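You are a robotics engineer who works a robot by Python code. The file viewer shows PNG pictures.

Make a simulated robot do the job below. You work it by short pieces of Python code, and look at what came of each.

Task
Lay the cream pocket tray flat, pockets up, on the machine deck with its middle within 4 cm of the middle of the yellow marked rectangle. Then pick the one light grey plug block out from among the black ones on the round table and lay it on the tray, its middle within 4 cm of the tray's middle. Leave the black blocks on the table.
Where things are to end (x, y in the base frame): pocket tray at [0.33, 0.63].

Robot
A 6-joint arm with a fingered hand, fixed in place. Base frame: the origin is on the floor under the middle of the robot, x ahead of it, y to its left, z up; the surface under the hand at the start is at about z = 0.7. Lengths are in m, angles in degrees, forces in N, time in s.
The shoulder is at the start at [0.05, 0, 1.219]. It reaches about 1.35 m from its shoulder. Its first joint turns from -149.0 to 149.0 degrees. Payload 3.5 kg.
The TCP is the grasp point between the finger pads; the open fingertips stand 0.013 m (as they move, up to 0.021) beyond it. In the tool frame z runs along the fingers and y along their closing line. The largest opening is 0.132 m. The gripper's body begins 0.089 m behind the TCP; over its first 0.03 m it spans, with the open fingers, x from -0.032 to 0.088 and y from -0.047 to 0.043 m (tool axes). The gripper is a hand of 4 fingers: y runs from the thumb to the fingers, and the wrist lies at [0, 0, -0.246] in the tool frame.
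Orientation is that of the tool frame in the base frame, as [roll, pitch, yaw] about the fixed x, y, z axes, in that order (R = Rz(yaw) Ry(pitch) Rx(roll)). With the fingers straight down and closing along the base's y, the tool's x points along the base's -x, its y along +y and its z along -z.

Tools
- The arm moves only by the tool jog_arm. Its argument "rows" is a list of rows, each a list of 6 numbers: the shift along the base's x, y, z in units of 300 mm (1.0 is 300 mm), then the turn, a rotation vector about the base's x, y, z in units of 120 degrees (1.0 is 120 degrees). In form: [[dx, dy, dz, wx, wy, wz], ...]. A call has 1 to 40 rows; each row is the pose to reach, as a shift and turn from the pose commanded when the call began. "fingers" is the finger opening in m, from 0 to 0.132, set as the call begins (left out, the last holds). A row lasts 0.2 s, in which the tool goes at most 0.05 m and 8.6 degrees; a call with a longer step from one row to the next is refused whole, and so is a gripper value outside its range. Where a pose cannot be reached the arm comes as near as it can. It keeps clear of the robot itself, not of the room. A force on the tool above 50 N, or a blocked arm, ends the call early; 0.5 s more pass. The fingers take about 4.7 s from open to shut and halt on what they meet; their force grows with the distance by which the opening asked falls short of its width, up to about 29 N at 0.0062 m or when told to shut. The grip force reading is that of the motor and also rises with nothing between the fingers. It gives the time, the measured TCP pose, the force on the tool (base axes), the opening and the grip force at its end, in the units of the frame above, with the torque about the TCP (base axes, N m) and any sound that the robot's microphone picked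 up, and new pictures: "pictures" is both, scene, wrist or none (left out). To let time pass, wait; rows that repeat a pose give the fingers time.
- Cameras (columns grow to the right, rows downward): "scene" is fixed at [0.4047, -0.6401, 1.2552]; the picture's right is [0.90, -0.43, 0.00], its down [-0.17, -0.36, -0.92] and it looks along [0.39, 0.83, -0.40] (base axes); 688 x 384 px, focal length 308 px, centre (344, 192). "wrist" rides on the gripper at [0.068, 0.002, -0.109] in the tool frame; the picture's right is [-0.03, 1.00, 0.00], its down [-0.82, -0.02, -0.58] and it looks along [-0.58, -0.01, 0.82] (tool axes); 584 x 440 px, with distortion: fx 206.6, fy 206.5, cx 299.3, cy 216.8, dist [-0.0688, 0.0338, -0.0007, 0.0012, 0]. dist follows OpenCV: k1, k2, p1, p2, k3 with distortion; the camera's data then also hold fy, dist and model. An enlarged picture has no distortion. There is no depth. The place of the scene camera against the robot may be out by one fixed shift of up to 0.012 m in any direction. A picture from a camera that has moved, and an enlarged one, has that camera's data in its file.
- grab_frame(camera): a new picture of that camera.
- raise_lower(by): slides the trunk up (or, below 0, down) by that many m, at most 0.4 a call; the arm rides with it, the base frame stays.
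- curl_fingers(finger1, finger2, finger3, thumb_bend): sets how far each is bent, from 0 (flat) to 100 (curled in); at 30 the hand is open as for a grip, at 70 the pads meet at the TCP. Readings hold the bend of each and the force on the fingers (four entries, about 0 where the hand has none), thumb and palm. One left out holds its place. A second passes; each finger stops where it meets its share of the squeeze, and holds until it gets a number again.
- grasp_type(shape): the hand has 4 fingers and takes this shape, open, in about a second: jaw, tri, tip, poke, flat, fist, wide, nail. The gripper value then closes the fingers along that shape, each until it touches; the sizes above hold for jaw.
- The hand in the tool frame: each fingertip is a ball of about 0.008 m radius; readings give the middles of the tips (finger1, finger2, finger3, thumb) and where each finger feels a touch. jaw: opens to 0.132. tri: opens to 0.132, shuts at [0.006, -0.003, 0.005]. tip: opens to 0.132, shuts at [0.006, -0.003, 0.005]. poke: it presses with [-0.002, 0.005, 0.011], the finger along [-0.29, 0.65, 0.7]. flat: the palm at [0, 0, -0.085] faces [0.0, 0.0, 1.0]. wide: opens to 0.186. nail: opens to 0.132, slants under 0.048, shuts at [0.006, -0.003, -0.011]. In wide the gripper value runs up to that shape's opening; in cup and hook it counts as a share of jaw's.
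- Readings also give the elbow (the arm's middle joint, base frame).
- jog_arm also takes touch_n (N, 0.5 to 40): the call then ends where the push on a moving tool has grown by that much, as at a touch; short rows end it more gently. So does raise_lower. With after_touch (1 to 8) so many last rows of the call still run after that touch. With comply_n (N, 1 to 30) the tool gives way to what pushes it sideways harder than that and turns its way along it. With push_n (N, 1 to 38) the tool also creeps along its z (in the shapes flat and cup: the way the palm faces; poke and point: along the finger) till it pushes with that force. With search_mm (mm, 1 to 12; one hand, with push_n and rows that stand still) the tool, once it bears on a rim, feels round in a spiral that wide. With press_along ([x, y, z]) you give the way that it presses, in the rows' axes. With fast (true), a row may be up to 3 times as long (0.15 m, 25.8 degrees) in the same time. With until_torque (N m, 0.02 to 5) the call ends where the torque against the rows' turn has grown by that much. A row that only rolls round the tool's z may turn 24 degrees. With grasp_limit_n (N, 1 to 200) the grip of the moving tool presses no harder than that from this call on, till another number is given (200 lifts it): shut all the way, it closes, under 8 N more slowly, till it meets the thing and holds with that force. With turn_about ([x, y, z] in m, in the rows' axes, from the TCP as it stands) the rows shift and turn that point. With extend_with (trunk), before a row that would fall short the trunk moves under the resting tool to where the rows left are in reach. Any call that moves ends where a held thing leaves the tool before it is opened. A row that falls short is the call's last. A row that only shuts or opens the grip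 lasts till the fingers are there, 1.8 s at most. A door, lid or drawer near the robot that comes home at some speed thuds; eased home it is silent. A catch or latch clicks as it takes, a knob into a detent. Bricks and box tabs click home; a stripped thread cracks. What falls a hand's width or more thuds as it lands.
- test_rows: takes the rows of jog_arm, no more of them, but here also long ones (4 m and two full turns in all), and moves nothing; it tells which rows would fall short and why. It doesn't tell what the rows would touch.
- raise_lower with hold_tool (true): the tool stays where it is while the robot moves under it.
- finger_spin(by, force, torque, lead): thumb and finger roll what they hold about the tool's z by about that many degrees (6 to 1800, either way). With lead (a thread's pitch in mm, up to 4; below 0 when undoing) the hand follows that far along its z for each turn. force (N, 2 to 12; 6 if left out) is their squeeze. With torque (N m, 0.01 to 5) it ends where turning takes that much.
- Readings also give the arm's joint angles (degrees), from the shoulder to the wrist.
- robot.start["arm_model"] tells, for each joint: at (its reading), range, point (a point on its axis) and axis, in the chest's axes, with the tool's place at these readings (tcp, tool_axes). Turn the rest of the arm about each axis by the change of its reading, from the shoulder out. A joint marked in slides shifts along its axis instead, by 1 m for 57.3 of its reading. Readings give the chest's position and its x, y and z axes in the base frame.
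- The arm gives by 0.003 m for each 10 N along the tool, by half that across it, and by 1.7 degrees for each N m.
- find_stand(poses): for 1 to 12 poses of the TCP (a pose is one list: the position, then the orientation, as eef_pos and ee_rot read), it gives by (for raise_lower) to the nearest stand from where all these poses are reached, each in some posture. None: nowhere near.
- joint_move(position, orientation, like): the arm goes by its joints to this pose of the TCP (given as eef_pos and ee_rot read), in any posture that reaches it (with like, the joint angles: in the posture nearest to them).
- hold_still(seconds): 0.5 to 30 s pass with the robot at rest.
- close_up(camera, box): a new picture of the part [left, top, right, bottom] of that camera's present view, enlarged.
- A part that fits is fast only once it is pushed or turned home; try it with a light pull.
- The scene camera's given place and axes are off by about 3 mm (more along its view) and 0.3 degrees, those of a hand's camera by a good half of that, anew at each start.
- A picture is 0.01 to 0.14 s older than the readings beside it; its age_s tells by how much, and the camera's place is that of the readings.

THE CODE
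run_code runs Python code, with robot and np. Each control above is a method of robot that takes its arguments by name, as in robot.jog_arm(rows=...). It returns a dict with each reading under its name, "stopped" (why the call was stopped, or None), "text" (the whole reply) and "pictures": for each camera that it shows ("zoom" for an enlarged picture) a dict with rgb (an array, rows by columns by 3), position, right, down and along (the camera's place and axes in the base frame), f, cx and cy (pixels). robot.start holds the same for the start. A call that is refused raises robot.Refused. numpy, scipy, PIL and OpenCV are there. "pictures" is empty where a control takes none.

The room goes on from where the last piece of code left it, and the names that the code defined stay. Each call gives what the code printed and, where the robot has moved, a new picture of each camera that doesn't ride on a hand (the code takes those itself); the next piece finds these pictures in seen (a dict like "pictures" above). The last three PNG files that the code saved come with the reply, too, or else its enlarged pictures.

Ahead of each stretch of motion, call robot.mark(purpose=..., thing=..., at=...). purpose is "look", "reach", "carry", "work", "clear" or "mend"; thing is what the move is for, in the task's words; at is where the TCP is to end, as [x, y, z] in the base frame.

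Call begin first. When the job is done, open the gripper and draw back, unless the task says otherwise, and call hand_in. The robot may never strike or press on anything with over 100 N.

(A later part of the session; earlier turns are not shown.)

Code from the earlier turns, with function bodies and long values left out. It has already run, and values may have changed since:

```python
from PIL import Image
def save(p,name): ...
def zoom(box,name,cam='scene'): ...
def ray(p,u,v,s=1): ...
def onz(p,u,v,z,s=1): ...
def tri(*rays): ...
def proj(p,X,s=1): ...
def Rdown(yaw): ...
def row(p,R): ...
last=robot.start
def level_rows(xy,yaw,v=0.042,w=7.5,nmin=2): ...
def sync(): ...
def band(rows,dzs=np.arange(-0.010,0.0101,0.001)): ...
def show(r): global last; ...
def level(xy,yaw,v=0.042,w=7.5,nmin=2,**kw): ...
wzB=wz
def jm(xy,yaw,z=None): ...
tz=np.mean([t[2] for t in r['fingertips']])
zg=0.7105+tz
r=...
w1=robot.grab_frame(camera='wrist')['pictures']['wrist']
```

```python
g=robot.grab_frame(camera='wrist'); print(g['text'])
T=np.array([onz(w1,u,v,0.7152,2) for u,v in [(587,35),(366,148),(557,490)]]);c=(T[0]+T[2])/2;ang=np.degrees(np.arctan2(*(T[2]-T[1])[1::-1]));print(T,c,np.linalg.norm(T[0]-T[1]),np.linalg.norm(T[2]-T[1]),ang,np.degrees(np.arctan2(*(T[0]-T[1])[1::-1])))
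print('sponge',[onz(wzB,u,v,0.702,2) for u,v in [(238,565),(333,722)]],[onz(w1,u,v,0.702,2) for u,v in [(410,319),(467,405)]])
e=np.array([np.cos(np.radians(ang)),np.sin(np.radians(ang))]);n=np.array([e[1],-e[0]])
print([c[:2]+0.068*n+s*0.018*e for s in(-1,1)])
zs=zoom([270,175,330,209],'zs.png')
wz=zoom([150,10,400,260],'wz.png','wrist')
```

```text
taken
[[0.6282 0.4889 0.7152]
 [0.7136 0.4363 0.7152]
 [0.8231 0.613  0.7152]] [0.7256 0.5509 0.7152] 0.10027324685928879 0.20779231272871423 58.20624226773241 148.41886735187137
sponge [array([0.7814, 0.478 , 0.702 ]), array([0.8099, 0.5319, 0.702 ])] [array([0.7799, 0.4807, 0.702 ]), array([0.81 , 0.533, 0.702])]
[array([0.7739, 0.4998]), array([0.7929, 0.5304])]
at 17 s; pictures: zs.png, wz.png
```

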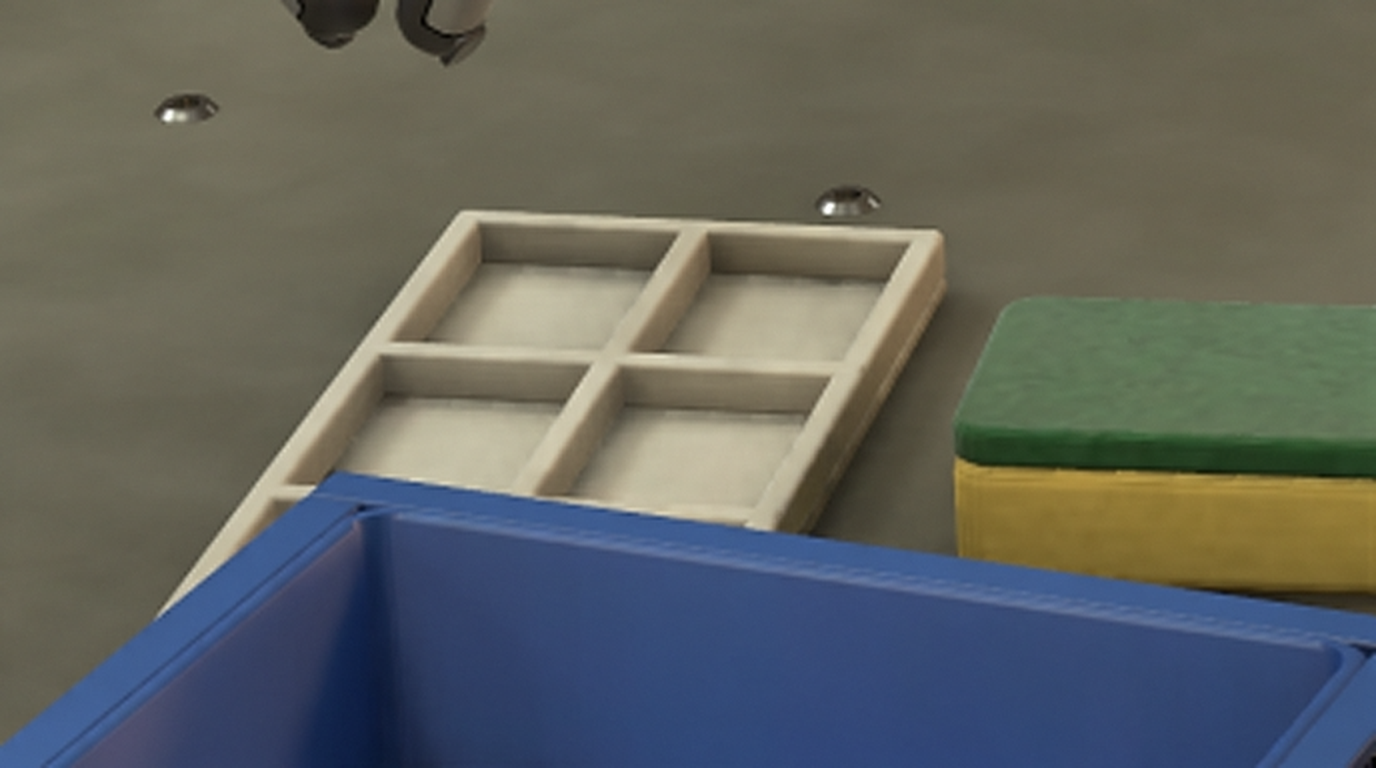

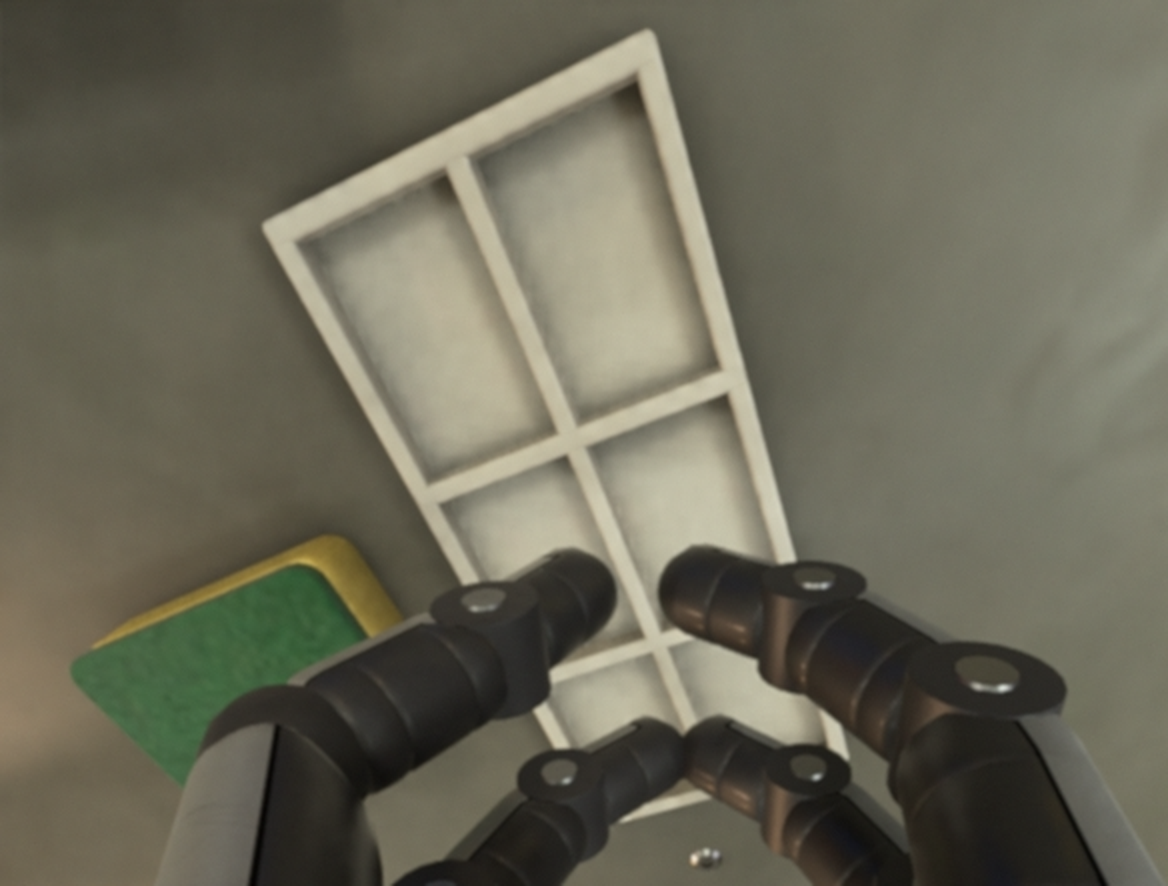

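```python
robot.mark(purpose='mend',thing='cream pocket tray',at=[0.7248,0.5520,0.714])
r=level([0.7248,0.5520],58.3,nmin=8,fingers=0.118)
if r is not None:
    r=robot.raise_lower(by=float(0.752-r['eef_pos'][2])); show(r); print(r['fingertips'])
w1=robot.grab_frame(camera='wrist')['pictures']['wrist']; save(w1,'w1.png'); Image.open('w1.png').resize((1168,880),Image.LANCZOS).save('w1.png')
zs=zoom([255,160,345,210],'zs.png')
```

```text
band [-0.002, -0.0015, -0.001, -0.0005, 0.0, 0.0005, 0.001, 0.0015, 0.002]
{'stopped': None, 'clock': 19.2, 'eef_pos': [0.7266, 0.553, 0.8131], 'ee_rot': [-179.9, 0.2, -121.7], 'contact_force': [0.5, 0.3, 0.1], 'finger_gap': 0.1172, 'grip_force': 0.1, 'finger forces': [0.1, 0.0, 0.0, 0.1, 0.1, 0.0], 'joint angles': [-39.3, 0.0, 11.2, 11.2, -0.1, -89.9, -108.9], 'trunk travel left (down, up)': [-0.724, 0.246]}
  >> joints allow a turn about the tool's z of: [280.0, -60.0]
{'stopped': None, 'clock': 20.6, 'eef_pos': [0.7253, 0.5519, 0.751], 'ee_rot': [180.0, 0.2, -121.8], 'contact_force': [0.6, -1.1, -0.3], 'finger_gap': 0.1172, 'grip_force': 0.1, 'finger forces': [0.0, 0.0, 0.0, 0.0, 0.0, 0.1], 'joint angles': [-39.3, 0.0, 11.2, 11.2, -0.1, -89.9, -108.9], 'trunk travel left (down, up)': [-0.663, 0.307]}
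[[0.0173, 0.0679, 0.006], [-0.0178, 0.0667, 0.0051], [-0.0177, -0.0664, 0.005], [0.0185, -0.0673, 0.0048]]
at 21 s; pictures: scene, w1.png, zs.png
```

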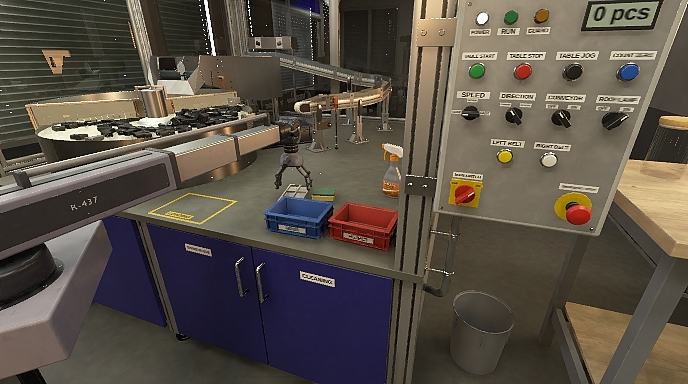

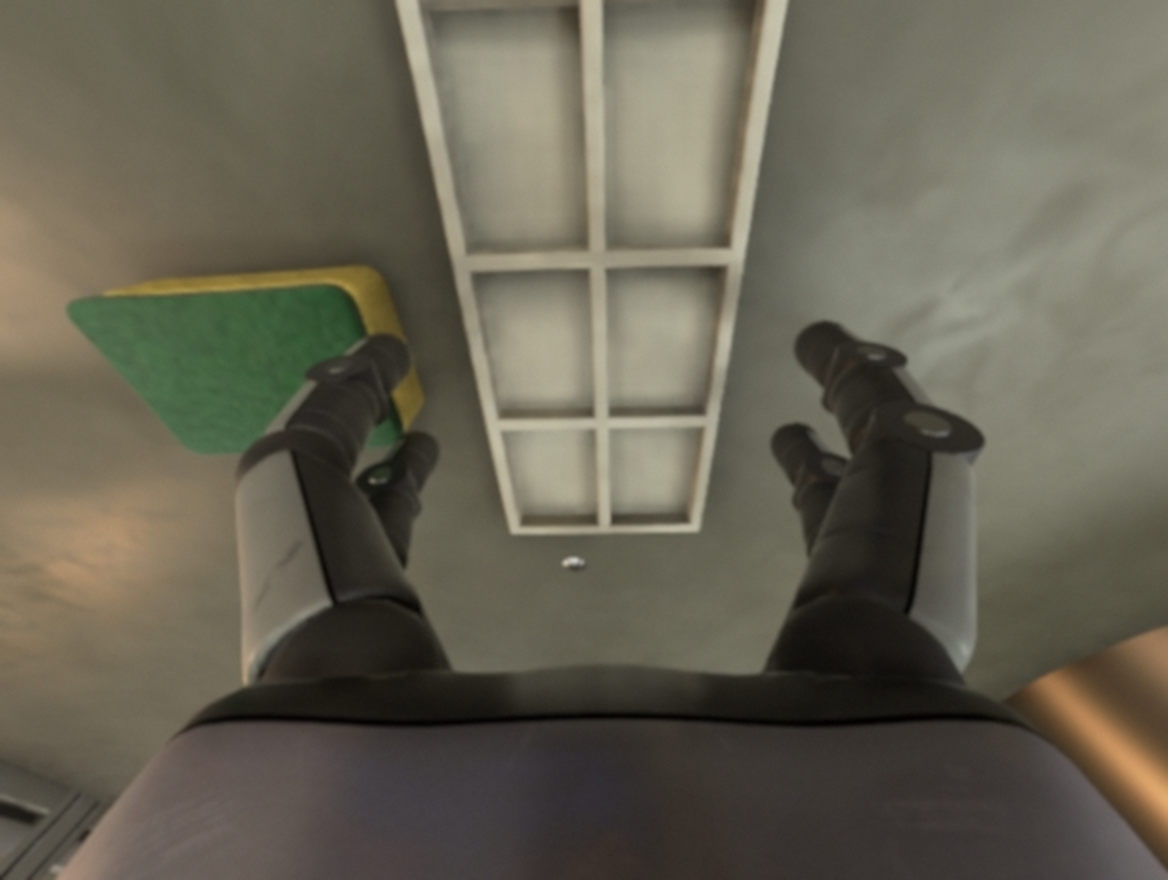

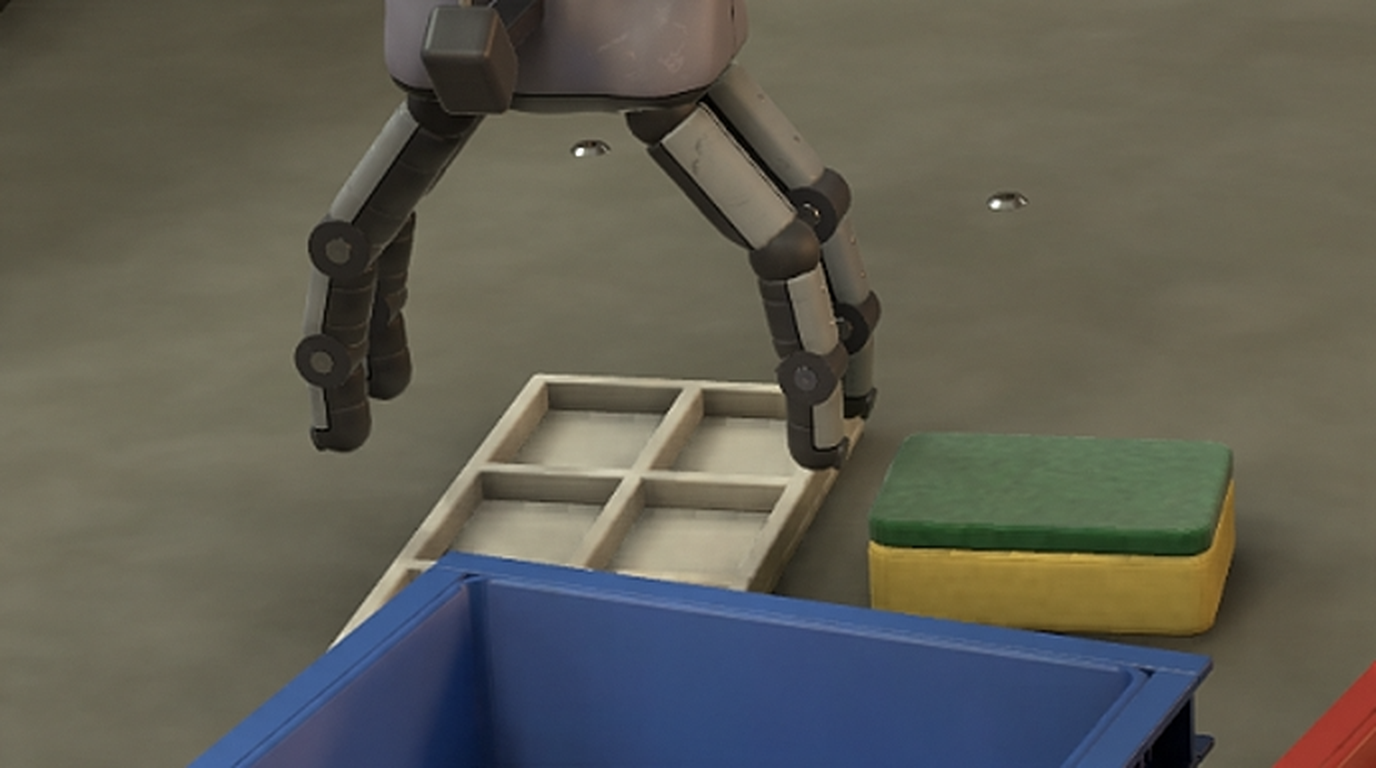

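```python
r=robot.raise_lower(by=float(0.7105-last['eef_pos'][2]),touch_n=3); show(r); print(r['fingertips'],r['moment'])
w1=robot.grab_frame(camera='wrist')['pictures']['wrist']; save(w1,'w1.png')
zs=zoom([265,170,330,207],'zs.png')
```

```text
{'stopped': 'the force on the tool changed by as much as was asked; the commanded pose is now the measured one', 'clock': 23.8, 'eef_pos': [0.7254, 0.5506, 0.7124], 'ee_rot': [179.9, 0.2, -121.8], 'contact_force': [0.0, -0.2, 0.9], 'finger_gap': 0.1173, 'grip_force': 0.1, 'finger forces': [0.4, 0.0, 0.0, 0.0, 0.0, 0.0], 'joint angles': [-39.2, 0.0, 11.2, 11.2, 0.0, -89.9, -108.9], 'trunk travel left (down, up)': [-0.624, 0.346]}
  >> touch: [[0.0183, 0.0669, 0.0128], -, -, -]
  >> stopped: the force on the tool changed by as much as was asked; the commanded pose is now the measured one
[[0.0173, 0.0679, 0.006], [-0.0178, 0.0667, 0.0051], [-0.0177, -0.0664, 0.005], [0.0185, -0.0673, 0.0048]] [0.02, 0.01, 0.0]
at 24 s; pictures: scene, w1.png, zs.png
```

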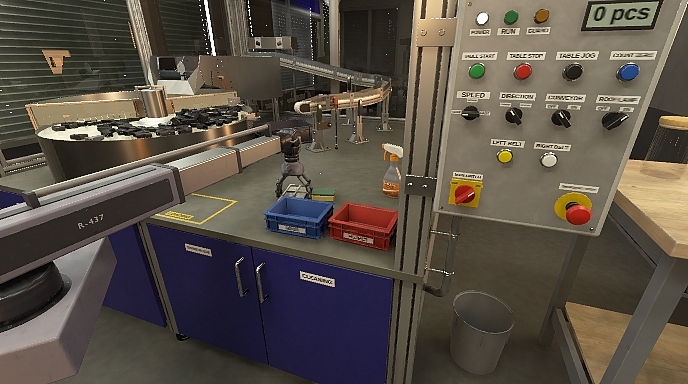

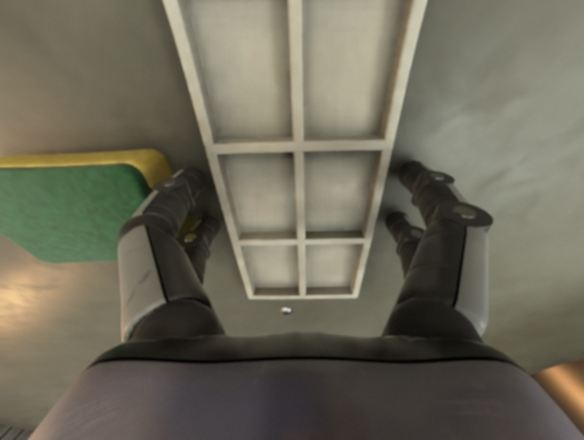

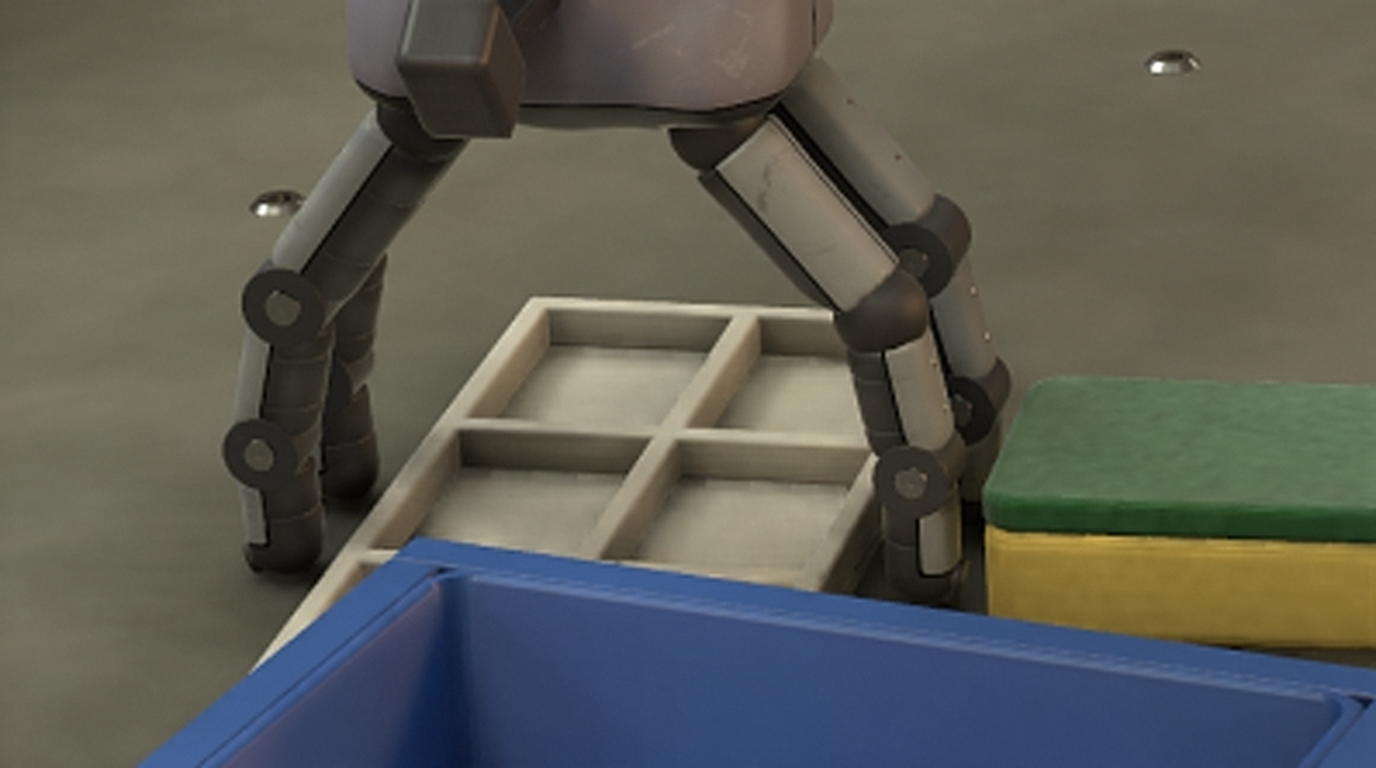

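```python
r=robot.jog_arm(rows=[[0]*6]*4,fingers=0.088,grasp_limit_n=7); show(r); print(r['fingertips'],r['moment'],r['bend'])
w1=robot.grab_frame(camera='wrist')['pictures']['wrist']; save(w1,'w1.png')
zs=zoom([265,170,330,207],'zs.png')
```

```text
{'stopped': None, 'clock': 25.3, 'eef_pos': [0.726, 0.5528, 0.7141], 'ee_rot': [179.9, 0.0, -121.9], 'contact_force': [0.8, 1.3, 11.4], 'finger_gap': 0.0994, 'grip_force': 7.1, 'finger forces': [8.1, 6.6, 8.6, 0.1, 4.0, 0.0], 'joint angles': [-39.2, 0.0, 11.3, 11.3, 0.1, -90.1, -108.9], 'trunk travel left (down, up)': [-0.624, 0.346]}
  >> mean force: [-0.33, 0.51, 5.97]
  >> touch: [[0.0176, 0.0584, 0.0123], [-0.0181, 0.0518, 0.0084], [-0.0183, -0.0536, 0.0063], [0.0186, -0.0592, 0.0113]]
  >> joints allow a turn about the tool's z of: [280.0, -60.0]
[[0.0183, 0.0565, 0.0068], [-0.0186, 0.0562, 0.0052], [-0.0181, -0.0573, 0.0044], [0.0182, -0.0587, 0.0058]] [-0.03, 0.15, -0.02] [40.0, 41.0, 40.0, 39.0]
at 25 s; pictures: scene, w1.png, zs.png
```

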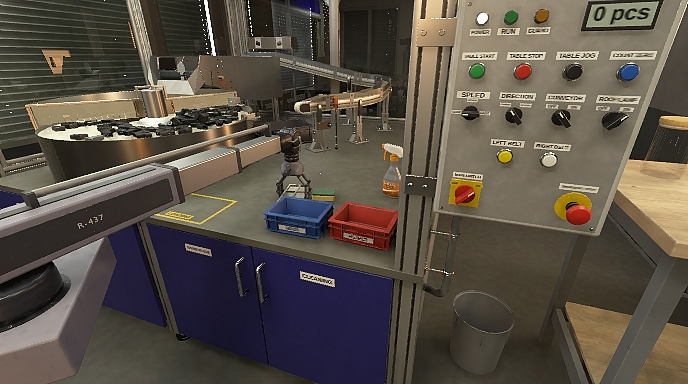

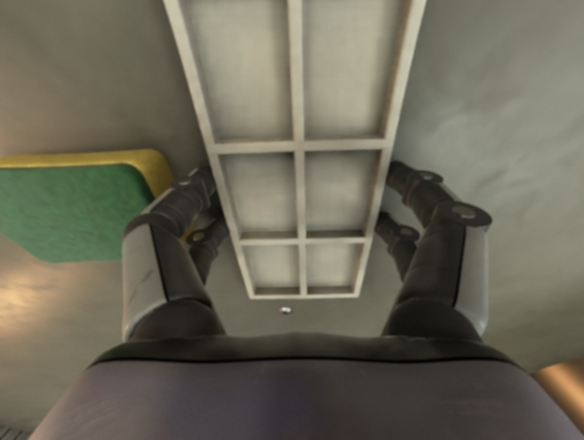

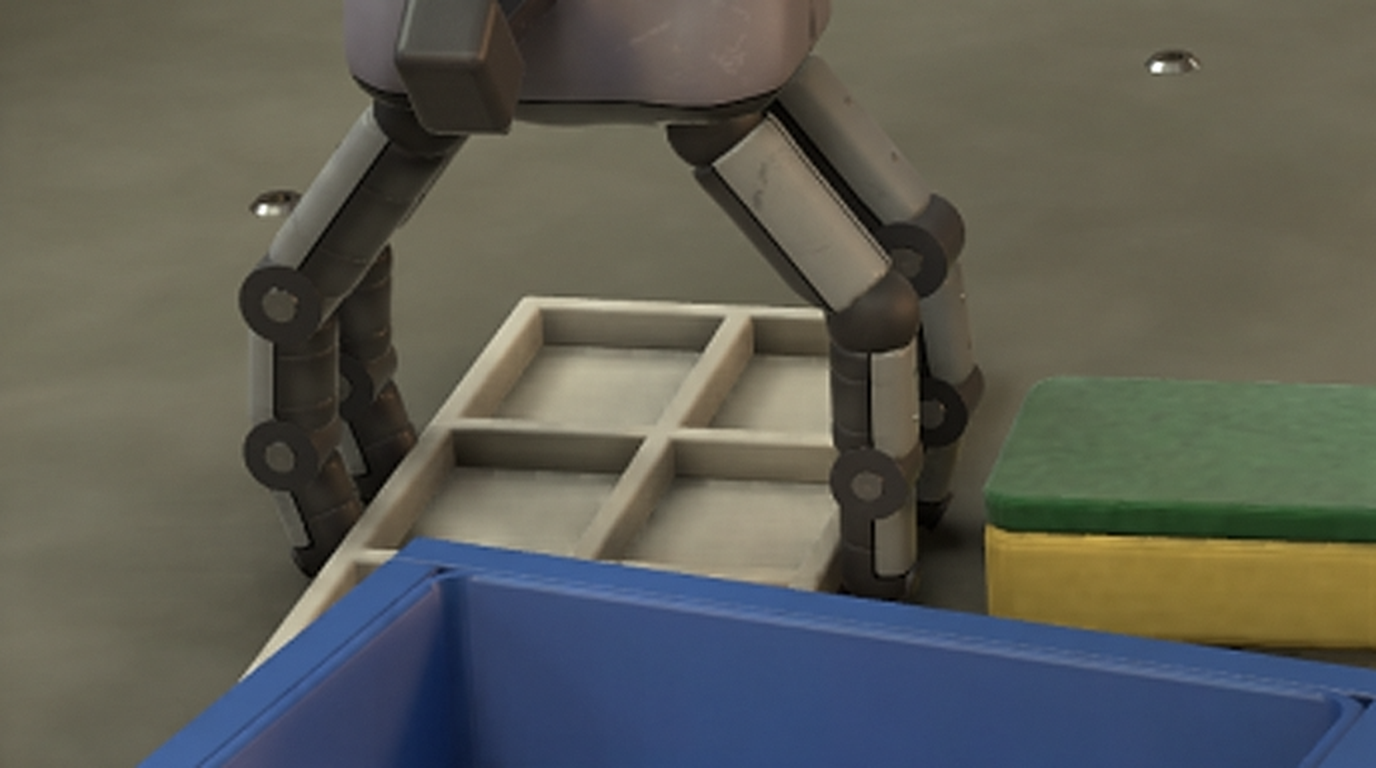

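```python
robot.mark(purpose='carry',thing='cream pocket tray',at=[0.331,0.630,0.715])
r=robot.raise_lower(by=0.012,touch_n=30); show(r); print(r['fingertips'],r['moment'],r['bend'])
w1=robot.grab_frame(camera='wrist')['pictures']['wrist']; save(w1,'w1.png')
zs=zoom([265,170,330,207],'zs.png')
```

```text
{'stopped': None, 'clock': 26.6, 'eef_pos': [0.7256, 0.5513, 0.7252], 'ee_rot': [-179.9, 0.1, -121.9], 'contact_force': [-0.1, 0.0, -2.0], 'finger_gap': 0.0992, 'grip_force': 7.0, 'finger forces': [5.0, 5.6, 8.0, 0.0, 2.9, 0.1], 'joint angles': [-39.2, 0.0, 11.2, 11.2, -0.1, -89.9, -108.9], 'trunk travel left (down, up)': [-0.636, 0.334]}
  >> touch: [[0.0176, 0.0505, 0.006], [-0.0174, 0.0491, 0.0048], [-0.0184, -0.0523, 0.0051], [0.018, -0.0515, 0.0037]]
[[0.0175, 0.0563, 0.006], [-0.0186, 0.0562, 0.0052], [-0.0181, -0.0573, 0.0044], [0.018, -0.0585, 0.0072]] [-0.01, 0.0, 0.01] [41.0, 41.0, 40.0, 39.0]
at 27 s; pictures: scene, w1.png, zs.png
```

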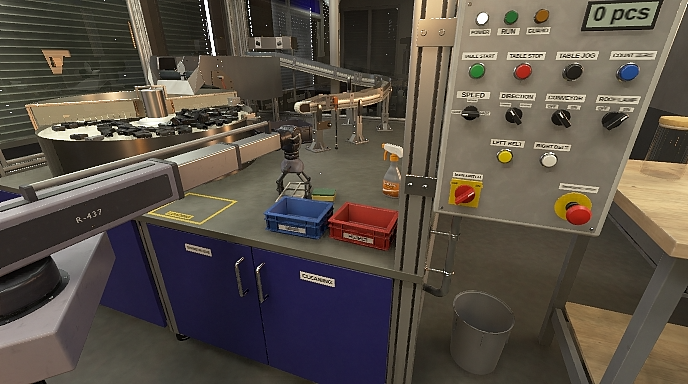

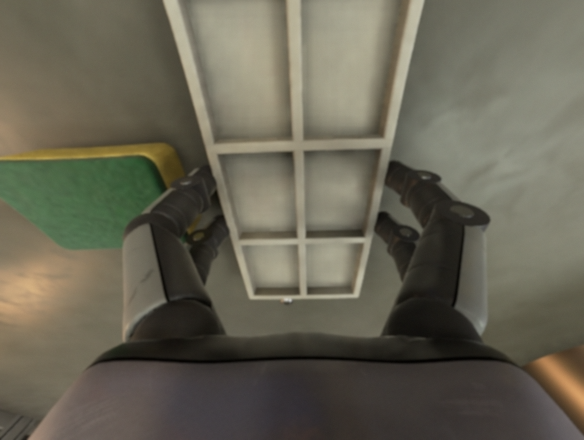

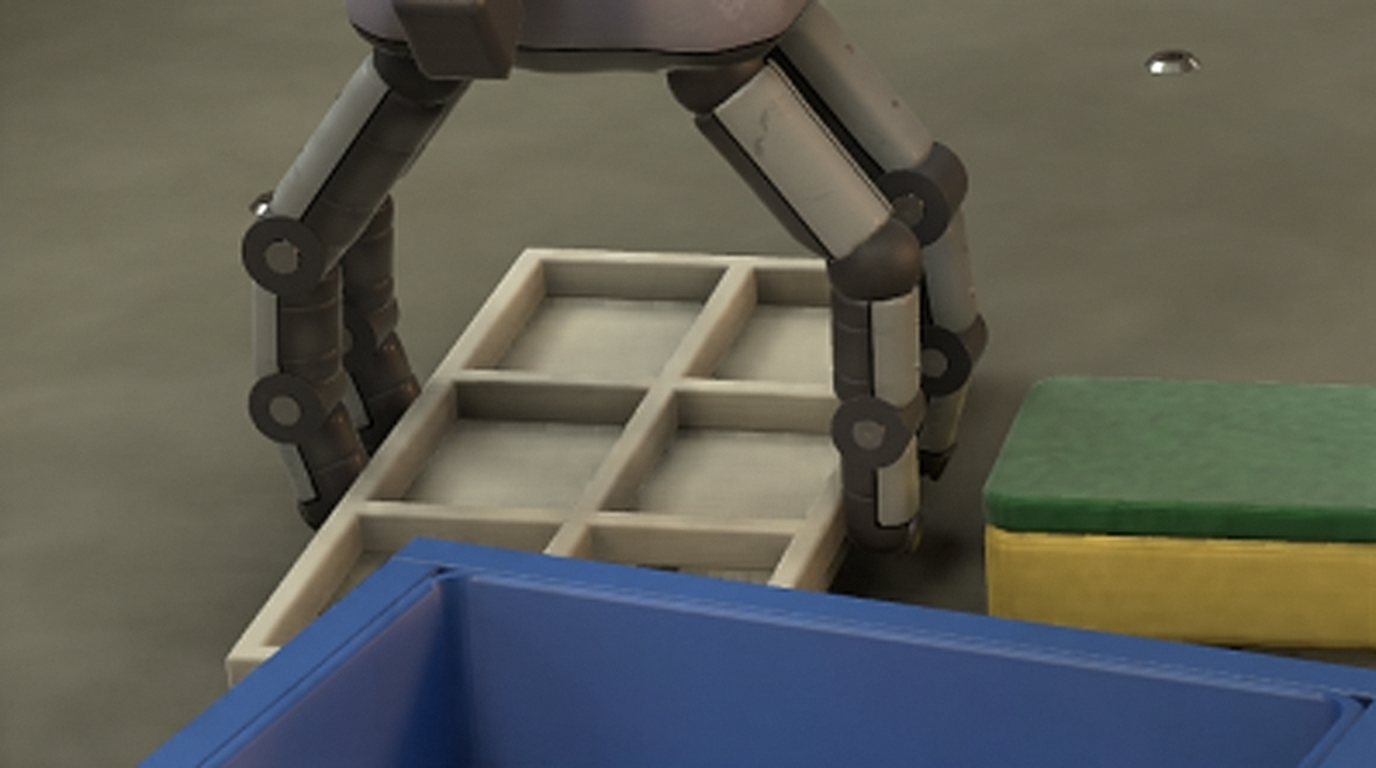

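```python
r=robot.raise_lower(by=0.016,touch_n=30); show(r)
if r['finger_gap']>0.096 and not r['stopped'] and sum(r['finger forces'])>14:
    r=jm([0.331,0.630],135)
w1=robot.grab_frame(camera='wrist')['pictures']['wrist']; save(w1,'w1.png'); Image.open('w1.png').resize((1168,880),Image.LANCZOS).save('w1.png')
zs=zoom([120,130,290,240],'zs.png')
```

```text
{'stopped': None, 'clock': 28.3, 'eef_pos': [0.7257, 0.5523, 0.7421], 'ee_rot': [-179.9, 0.1, -121.9], 'contact_force': [0.0, -0.1, -0.9], 'finger_gap': 0.0992, 'grip_force': 7.5, 'finger forces': [5.2, 5.7, 8.0, 0.0, 2.9, 0.1], 'joint angles': [-39.3, 0.0, 11.2, 11.2, -0.1, -89.9, -108.9], 'trunk travel left (down, up)': [-0.652, 0.318]}
  >> touch: [[0.018, 0.0502, 0.006], [-0.0177, 0.0495, 0.0046], [-0.0176, -0.0515, 0.0048], [0.0178, -0.052, 0.0039]]
{'stopped': None, 'clock': 30.6, 'eef_pos': [0.3303, 0.6293, 0.7407], 'ee_rot': [-179.9, 0.1, -45.0], 'contact_force': [-0.2, 0.0, -0.7], 'finger_gap': 0.0992, 'grip_force': 7.2, 'finger forces': [5.1, 5.8, 8.0, 0.0, 3.0, 0.0], 'joint angles': [-66.0, 0.0, 6.0, 6.0, 0.1, -89.8, -159.1], 'trunk travel left (down, up)': [-0.652, 0.318]}
  >> touch: [[0.0173, 0.0503, 0.0058], [-0.018, 0.0497, 0.0046], [-0.0181, -0.0522, 0.0054], [0.018, -0.0522, 0.0038]]
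at 31 s; pictures: scene, w1.png, zs.png
```

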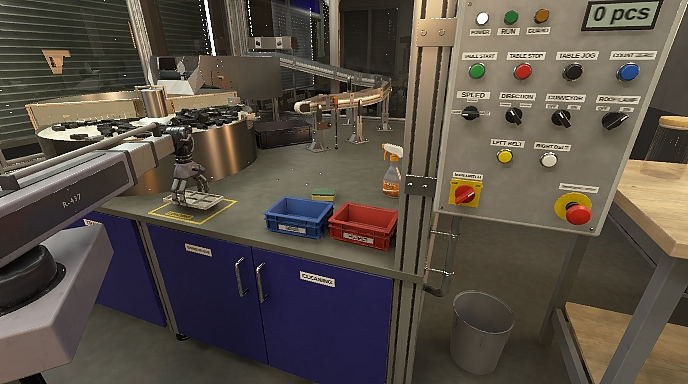

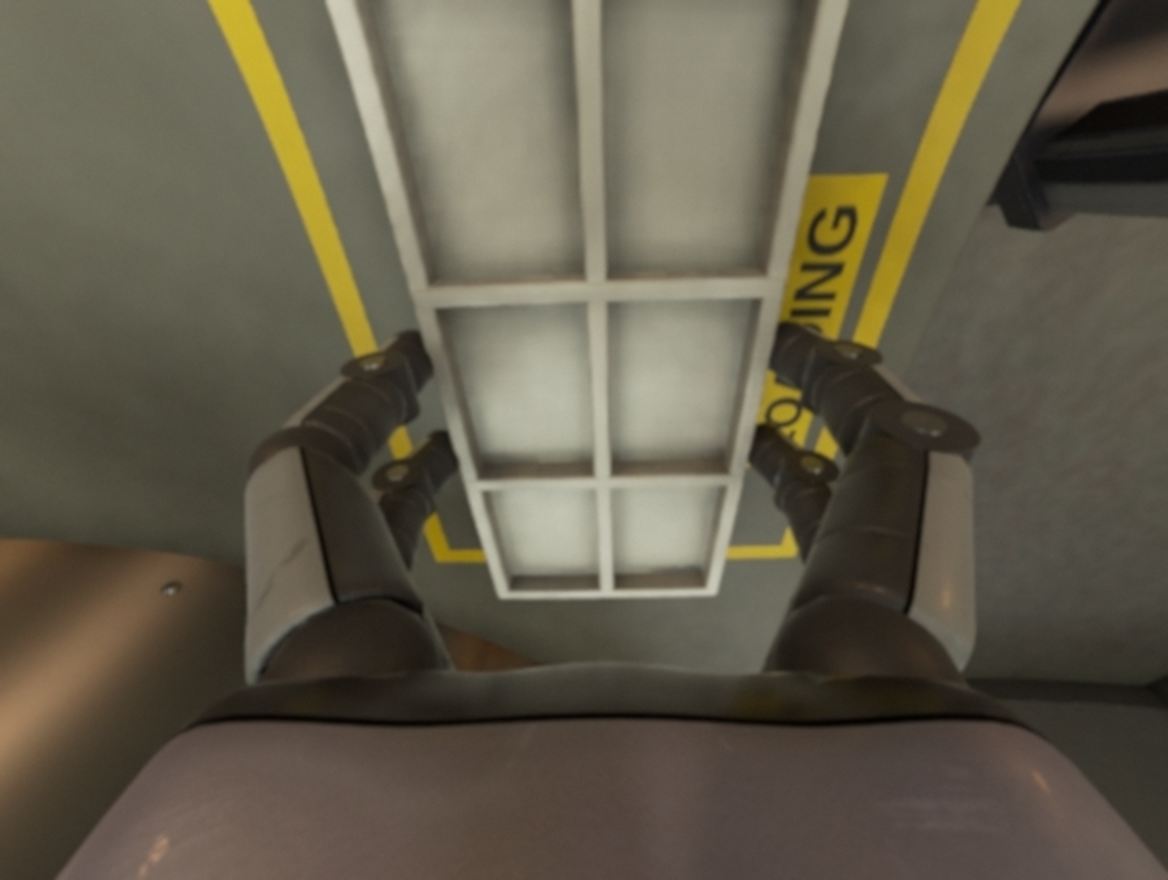

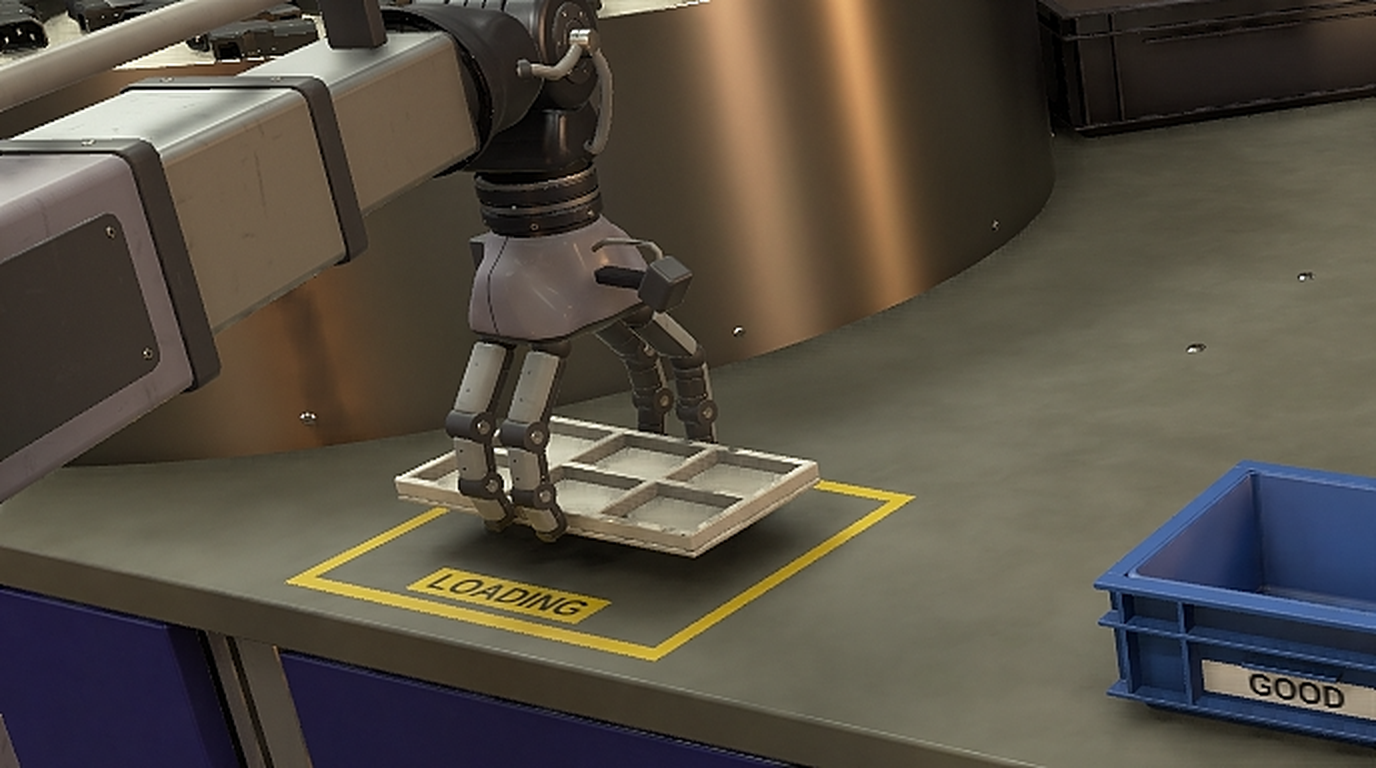

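```python
r=robot.raise_lower(by=float(0.7135-last['eef_pos'][2]),touch_n=3); show(r)
if r['eef_pos'][2]<0.7175:
    robot.mark(purpose='clear',thing='cream pocket tray',at=[0.331,0.630,1.055])
    r=robot.jog_arm(rows=[[0]*6]*2,fingers=0.122); show(r)
    if r['finger_gap']>0.112:
        r=robot.raise_lower(by=float(r['trunk travel left (down, up)'][1]-0.004)); show(r)
w1=robot.grab_frame(camera='wrist')['pictures']['wrist']; save(w1,'w1.png'); Image.open('w1.png').resize((1168,880),Image.LANCZOS).save('w1.png')
z7=zoom([140,180,250,240],'z7.png')
```

```text
{'stopped': None, 'clock': 32.8, 'eef_pos': [0.3316, 0.6296, 0.7144], 'ee_rot': [-180.0, 0.2, -45.1], 'contact_force': [0.3, 0.0, -1.2], 'finger_gap': 0.0992, 'grip_force': 6.7, 'finger forces': [5.1, 6.1, 8.2, 0.0, 2.9, 0.1], 'joint angles': [-65.9, 0.0, 6.0, 6.0, 0.1, -89.9, -159.0], 'trunk travel left (down, up)': [-0.625, 0.345]}
  >> touch: [[0.0179, 0.0506, 0.0057], [-0.0177, 0.0504, 0.0051], [-0.0179, -0.0516, 0.0048], [0.0184, -0.0516, 0.0033]]
{'stopped': None, 'clock': 34.4, 'eef_pos': [0.3303, 0.6296, 0.7146], 'ee_rot': [-179.9, 0.2, -45.1], 'contact_force': [0.1, 0.0, 0.8], 'finger_gap': 0.1228, 'grip_force': 0.1, 'finger forces': [0.0, 0.1, 0.0, 0.0, 0.1, 0.0], 'joint angles': [-65.9, 0.0, 6.0, 6.0, 0.1, -89.9, -159.0], 'trunk travel left (down, up)': [-0.625, 0.345]}
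  >> mean force: [0.24, 0.14, -0.1]
  >> joints allow a turn about the tool's z of: [330.0, -10.0]
{'stopped': None, 'clock': 38.7, 'eef_pos': [0.331, 0.6297, 1.0541], 'ee_rot': [-179.9, 0.2, -45.1], 'contact_force': [0.5, -0.3, -1.0], 'finger_gap': 0.1228, 'grip_force': 0.2, 'finger forces': [0.0, 0.0, 0.0, 0.0, 0.0, 0.0], 'joint angles': [-65.9, 0.0, 6.0, 6.0, 0.1, -89.9, -159.0], 'trunk travel left (down, up)': [-0.966, 0.004]}
at 39 s; pictures: scene, w1.png, z7.png
```

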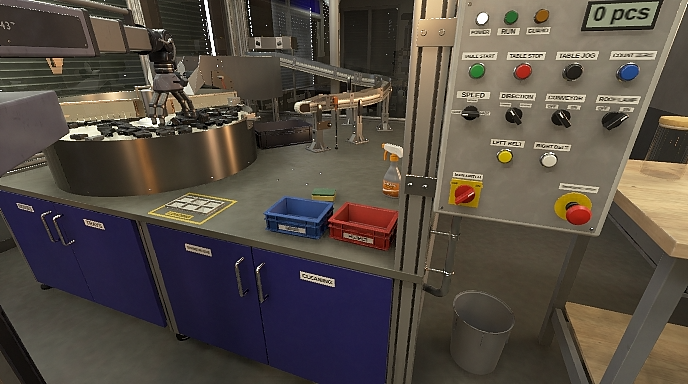

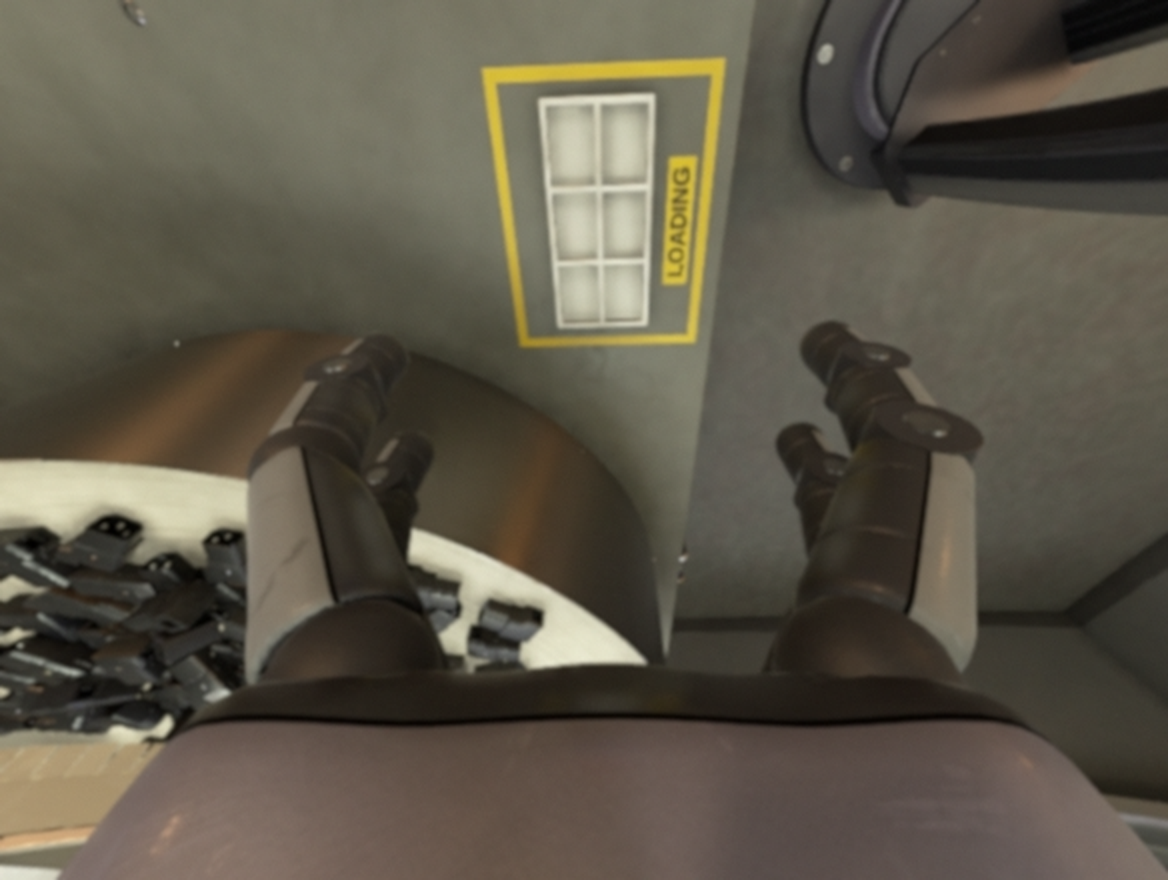

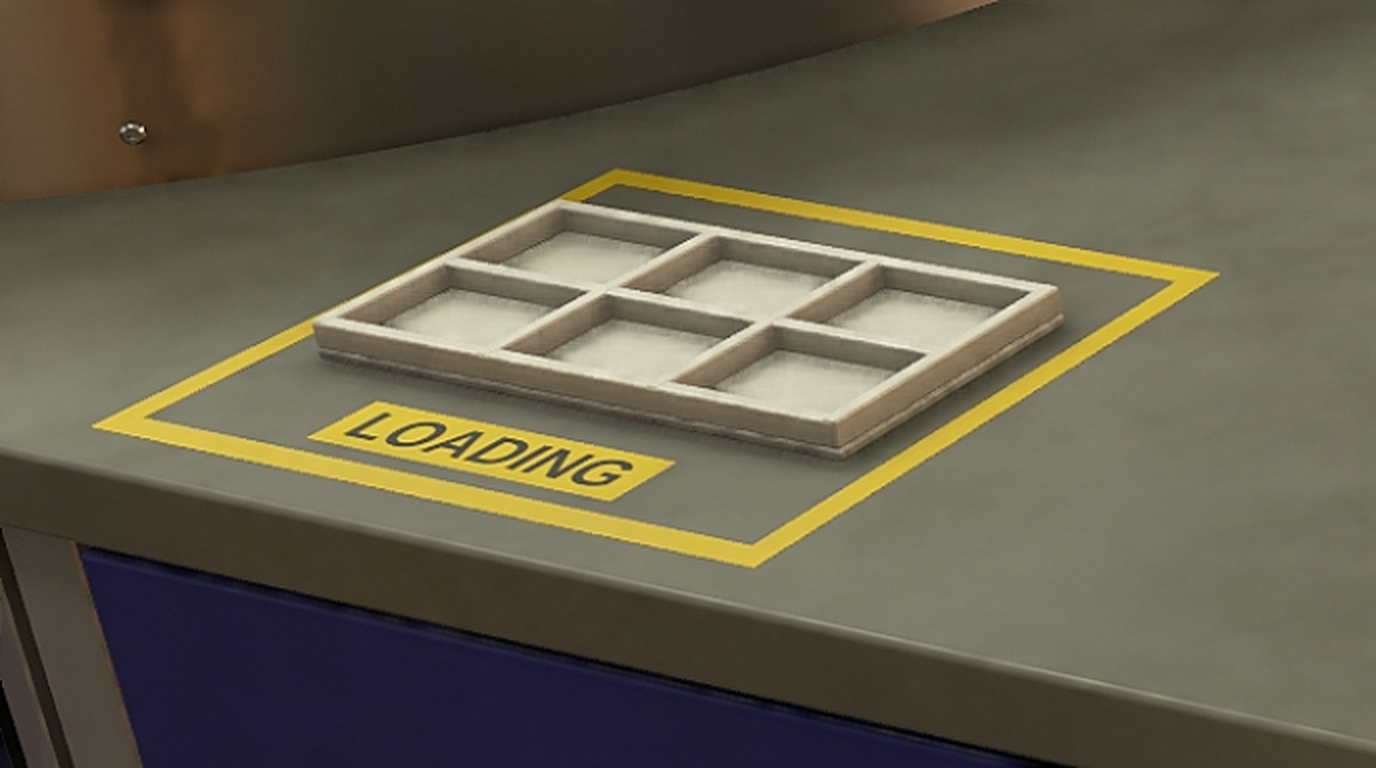

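```python
wT=zoom([230,20,380,185],'wT.png','wrist')
wC=zoom([195,255,335,345],'wC.png','wrist')
z8=zoom([70,120,130,154],'z8.png')
```

```text
at 39 s; pictures: wT.png, wC.png, z8.png
```

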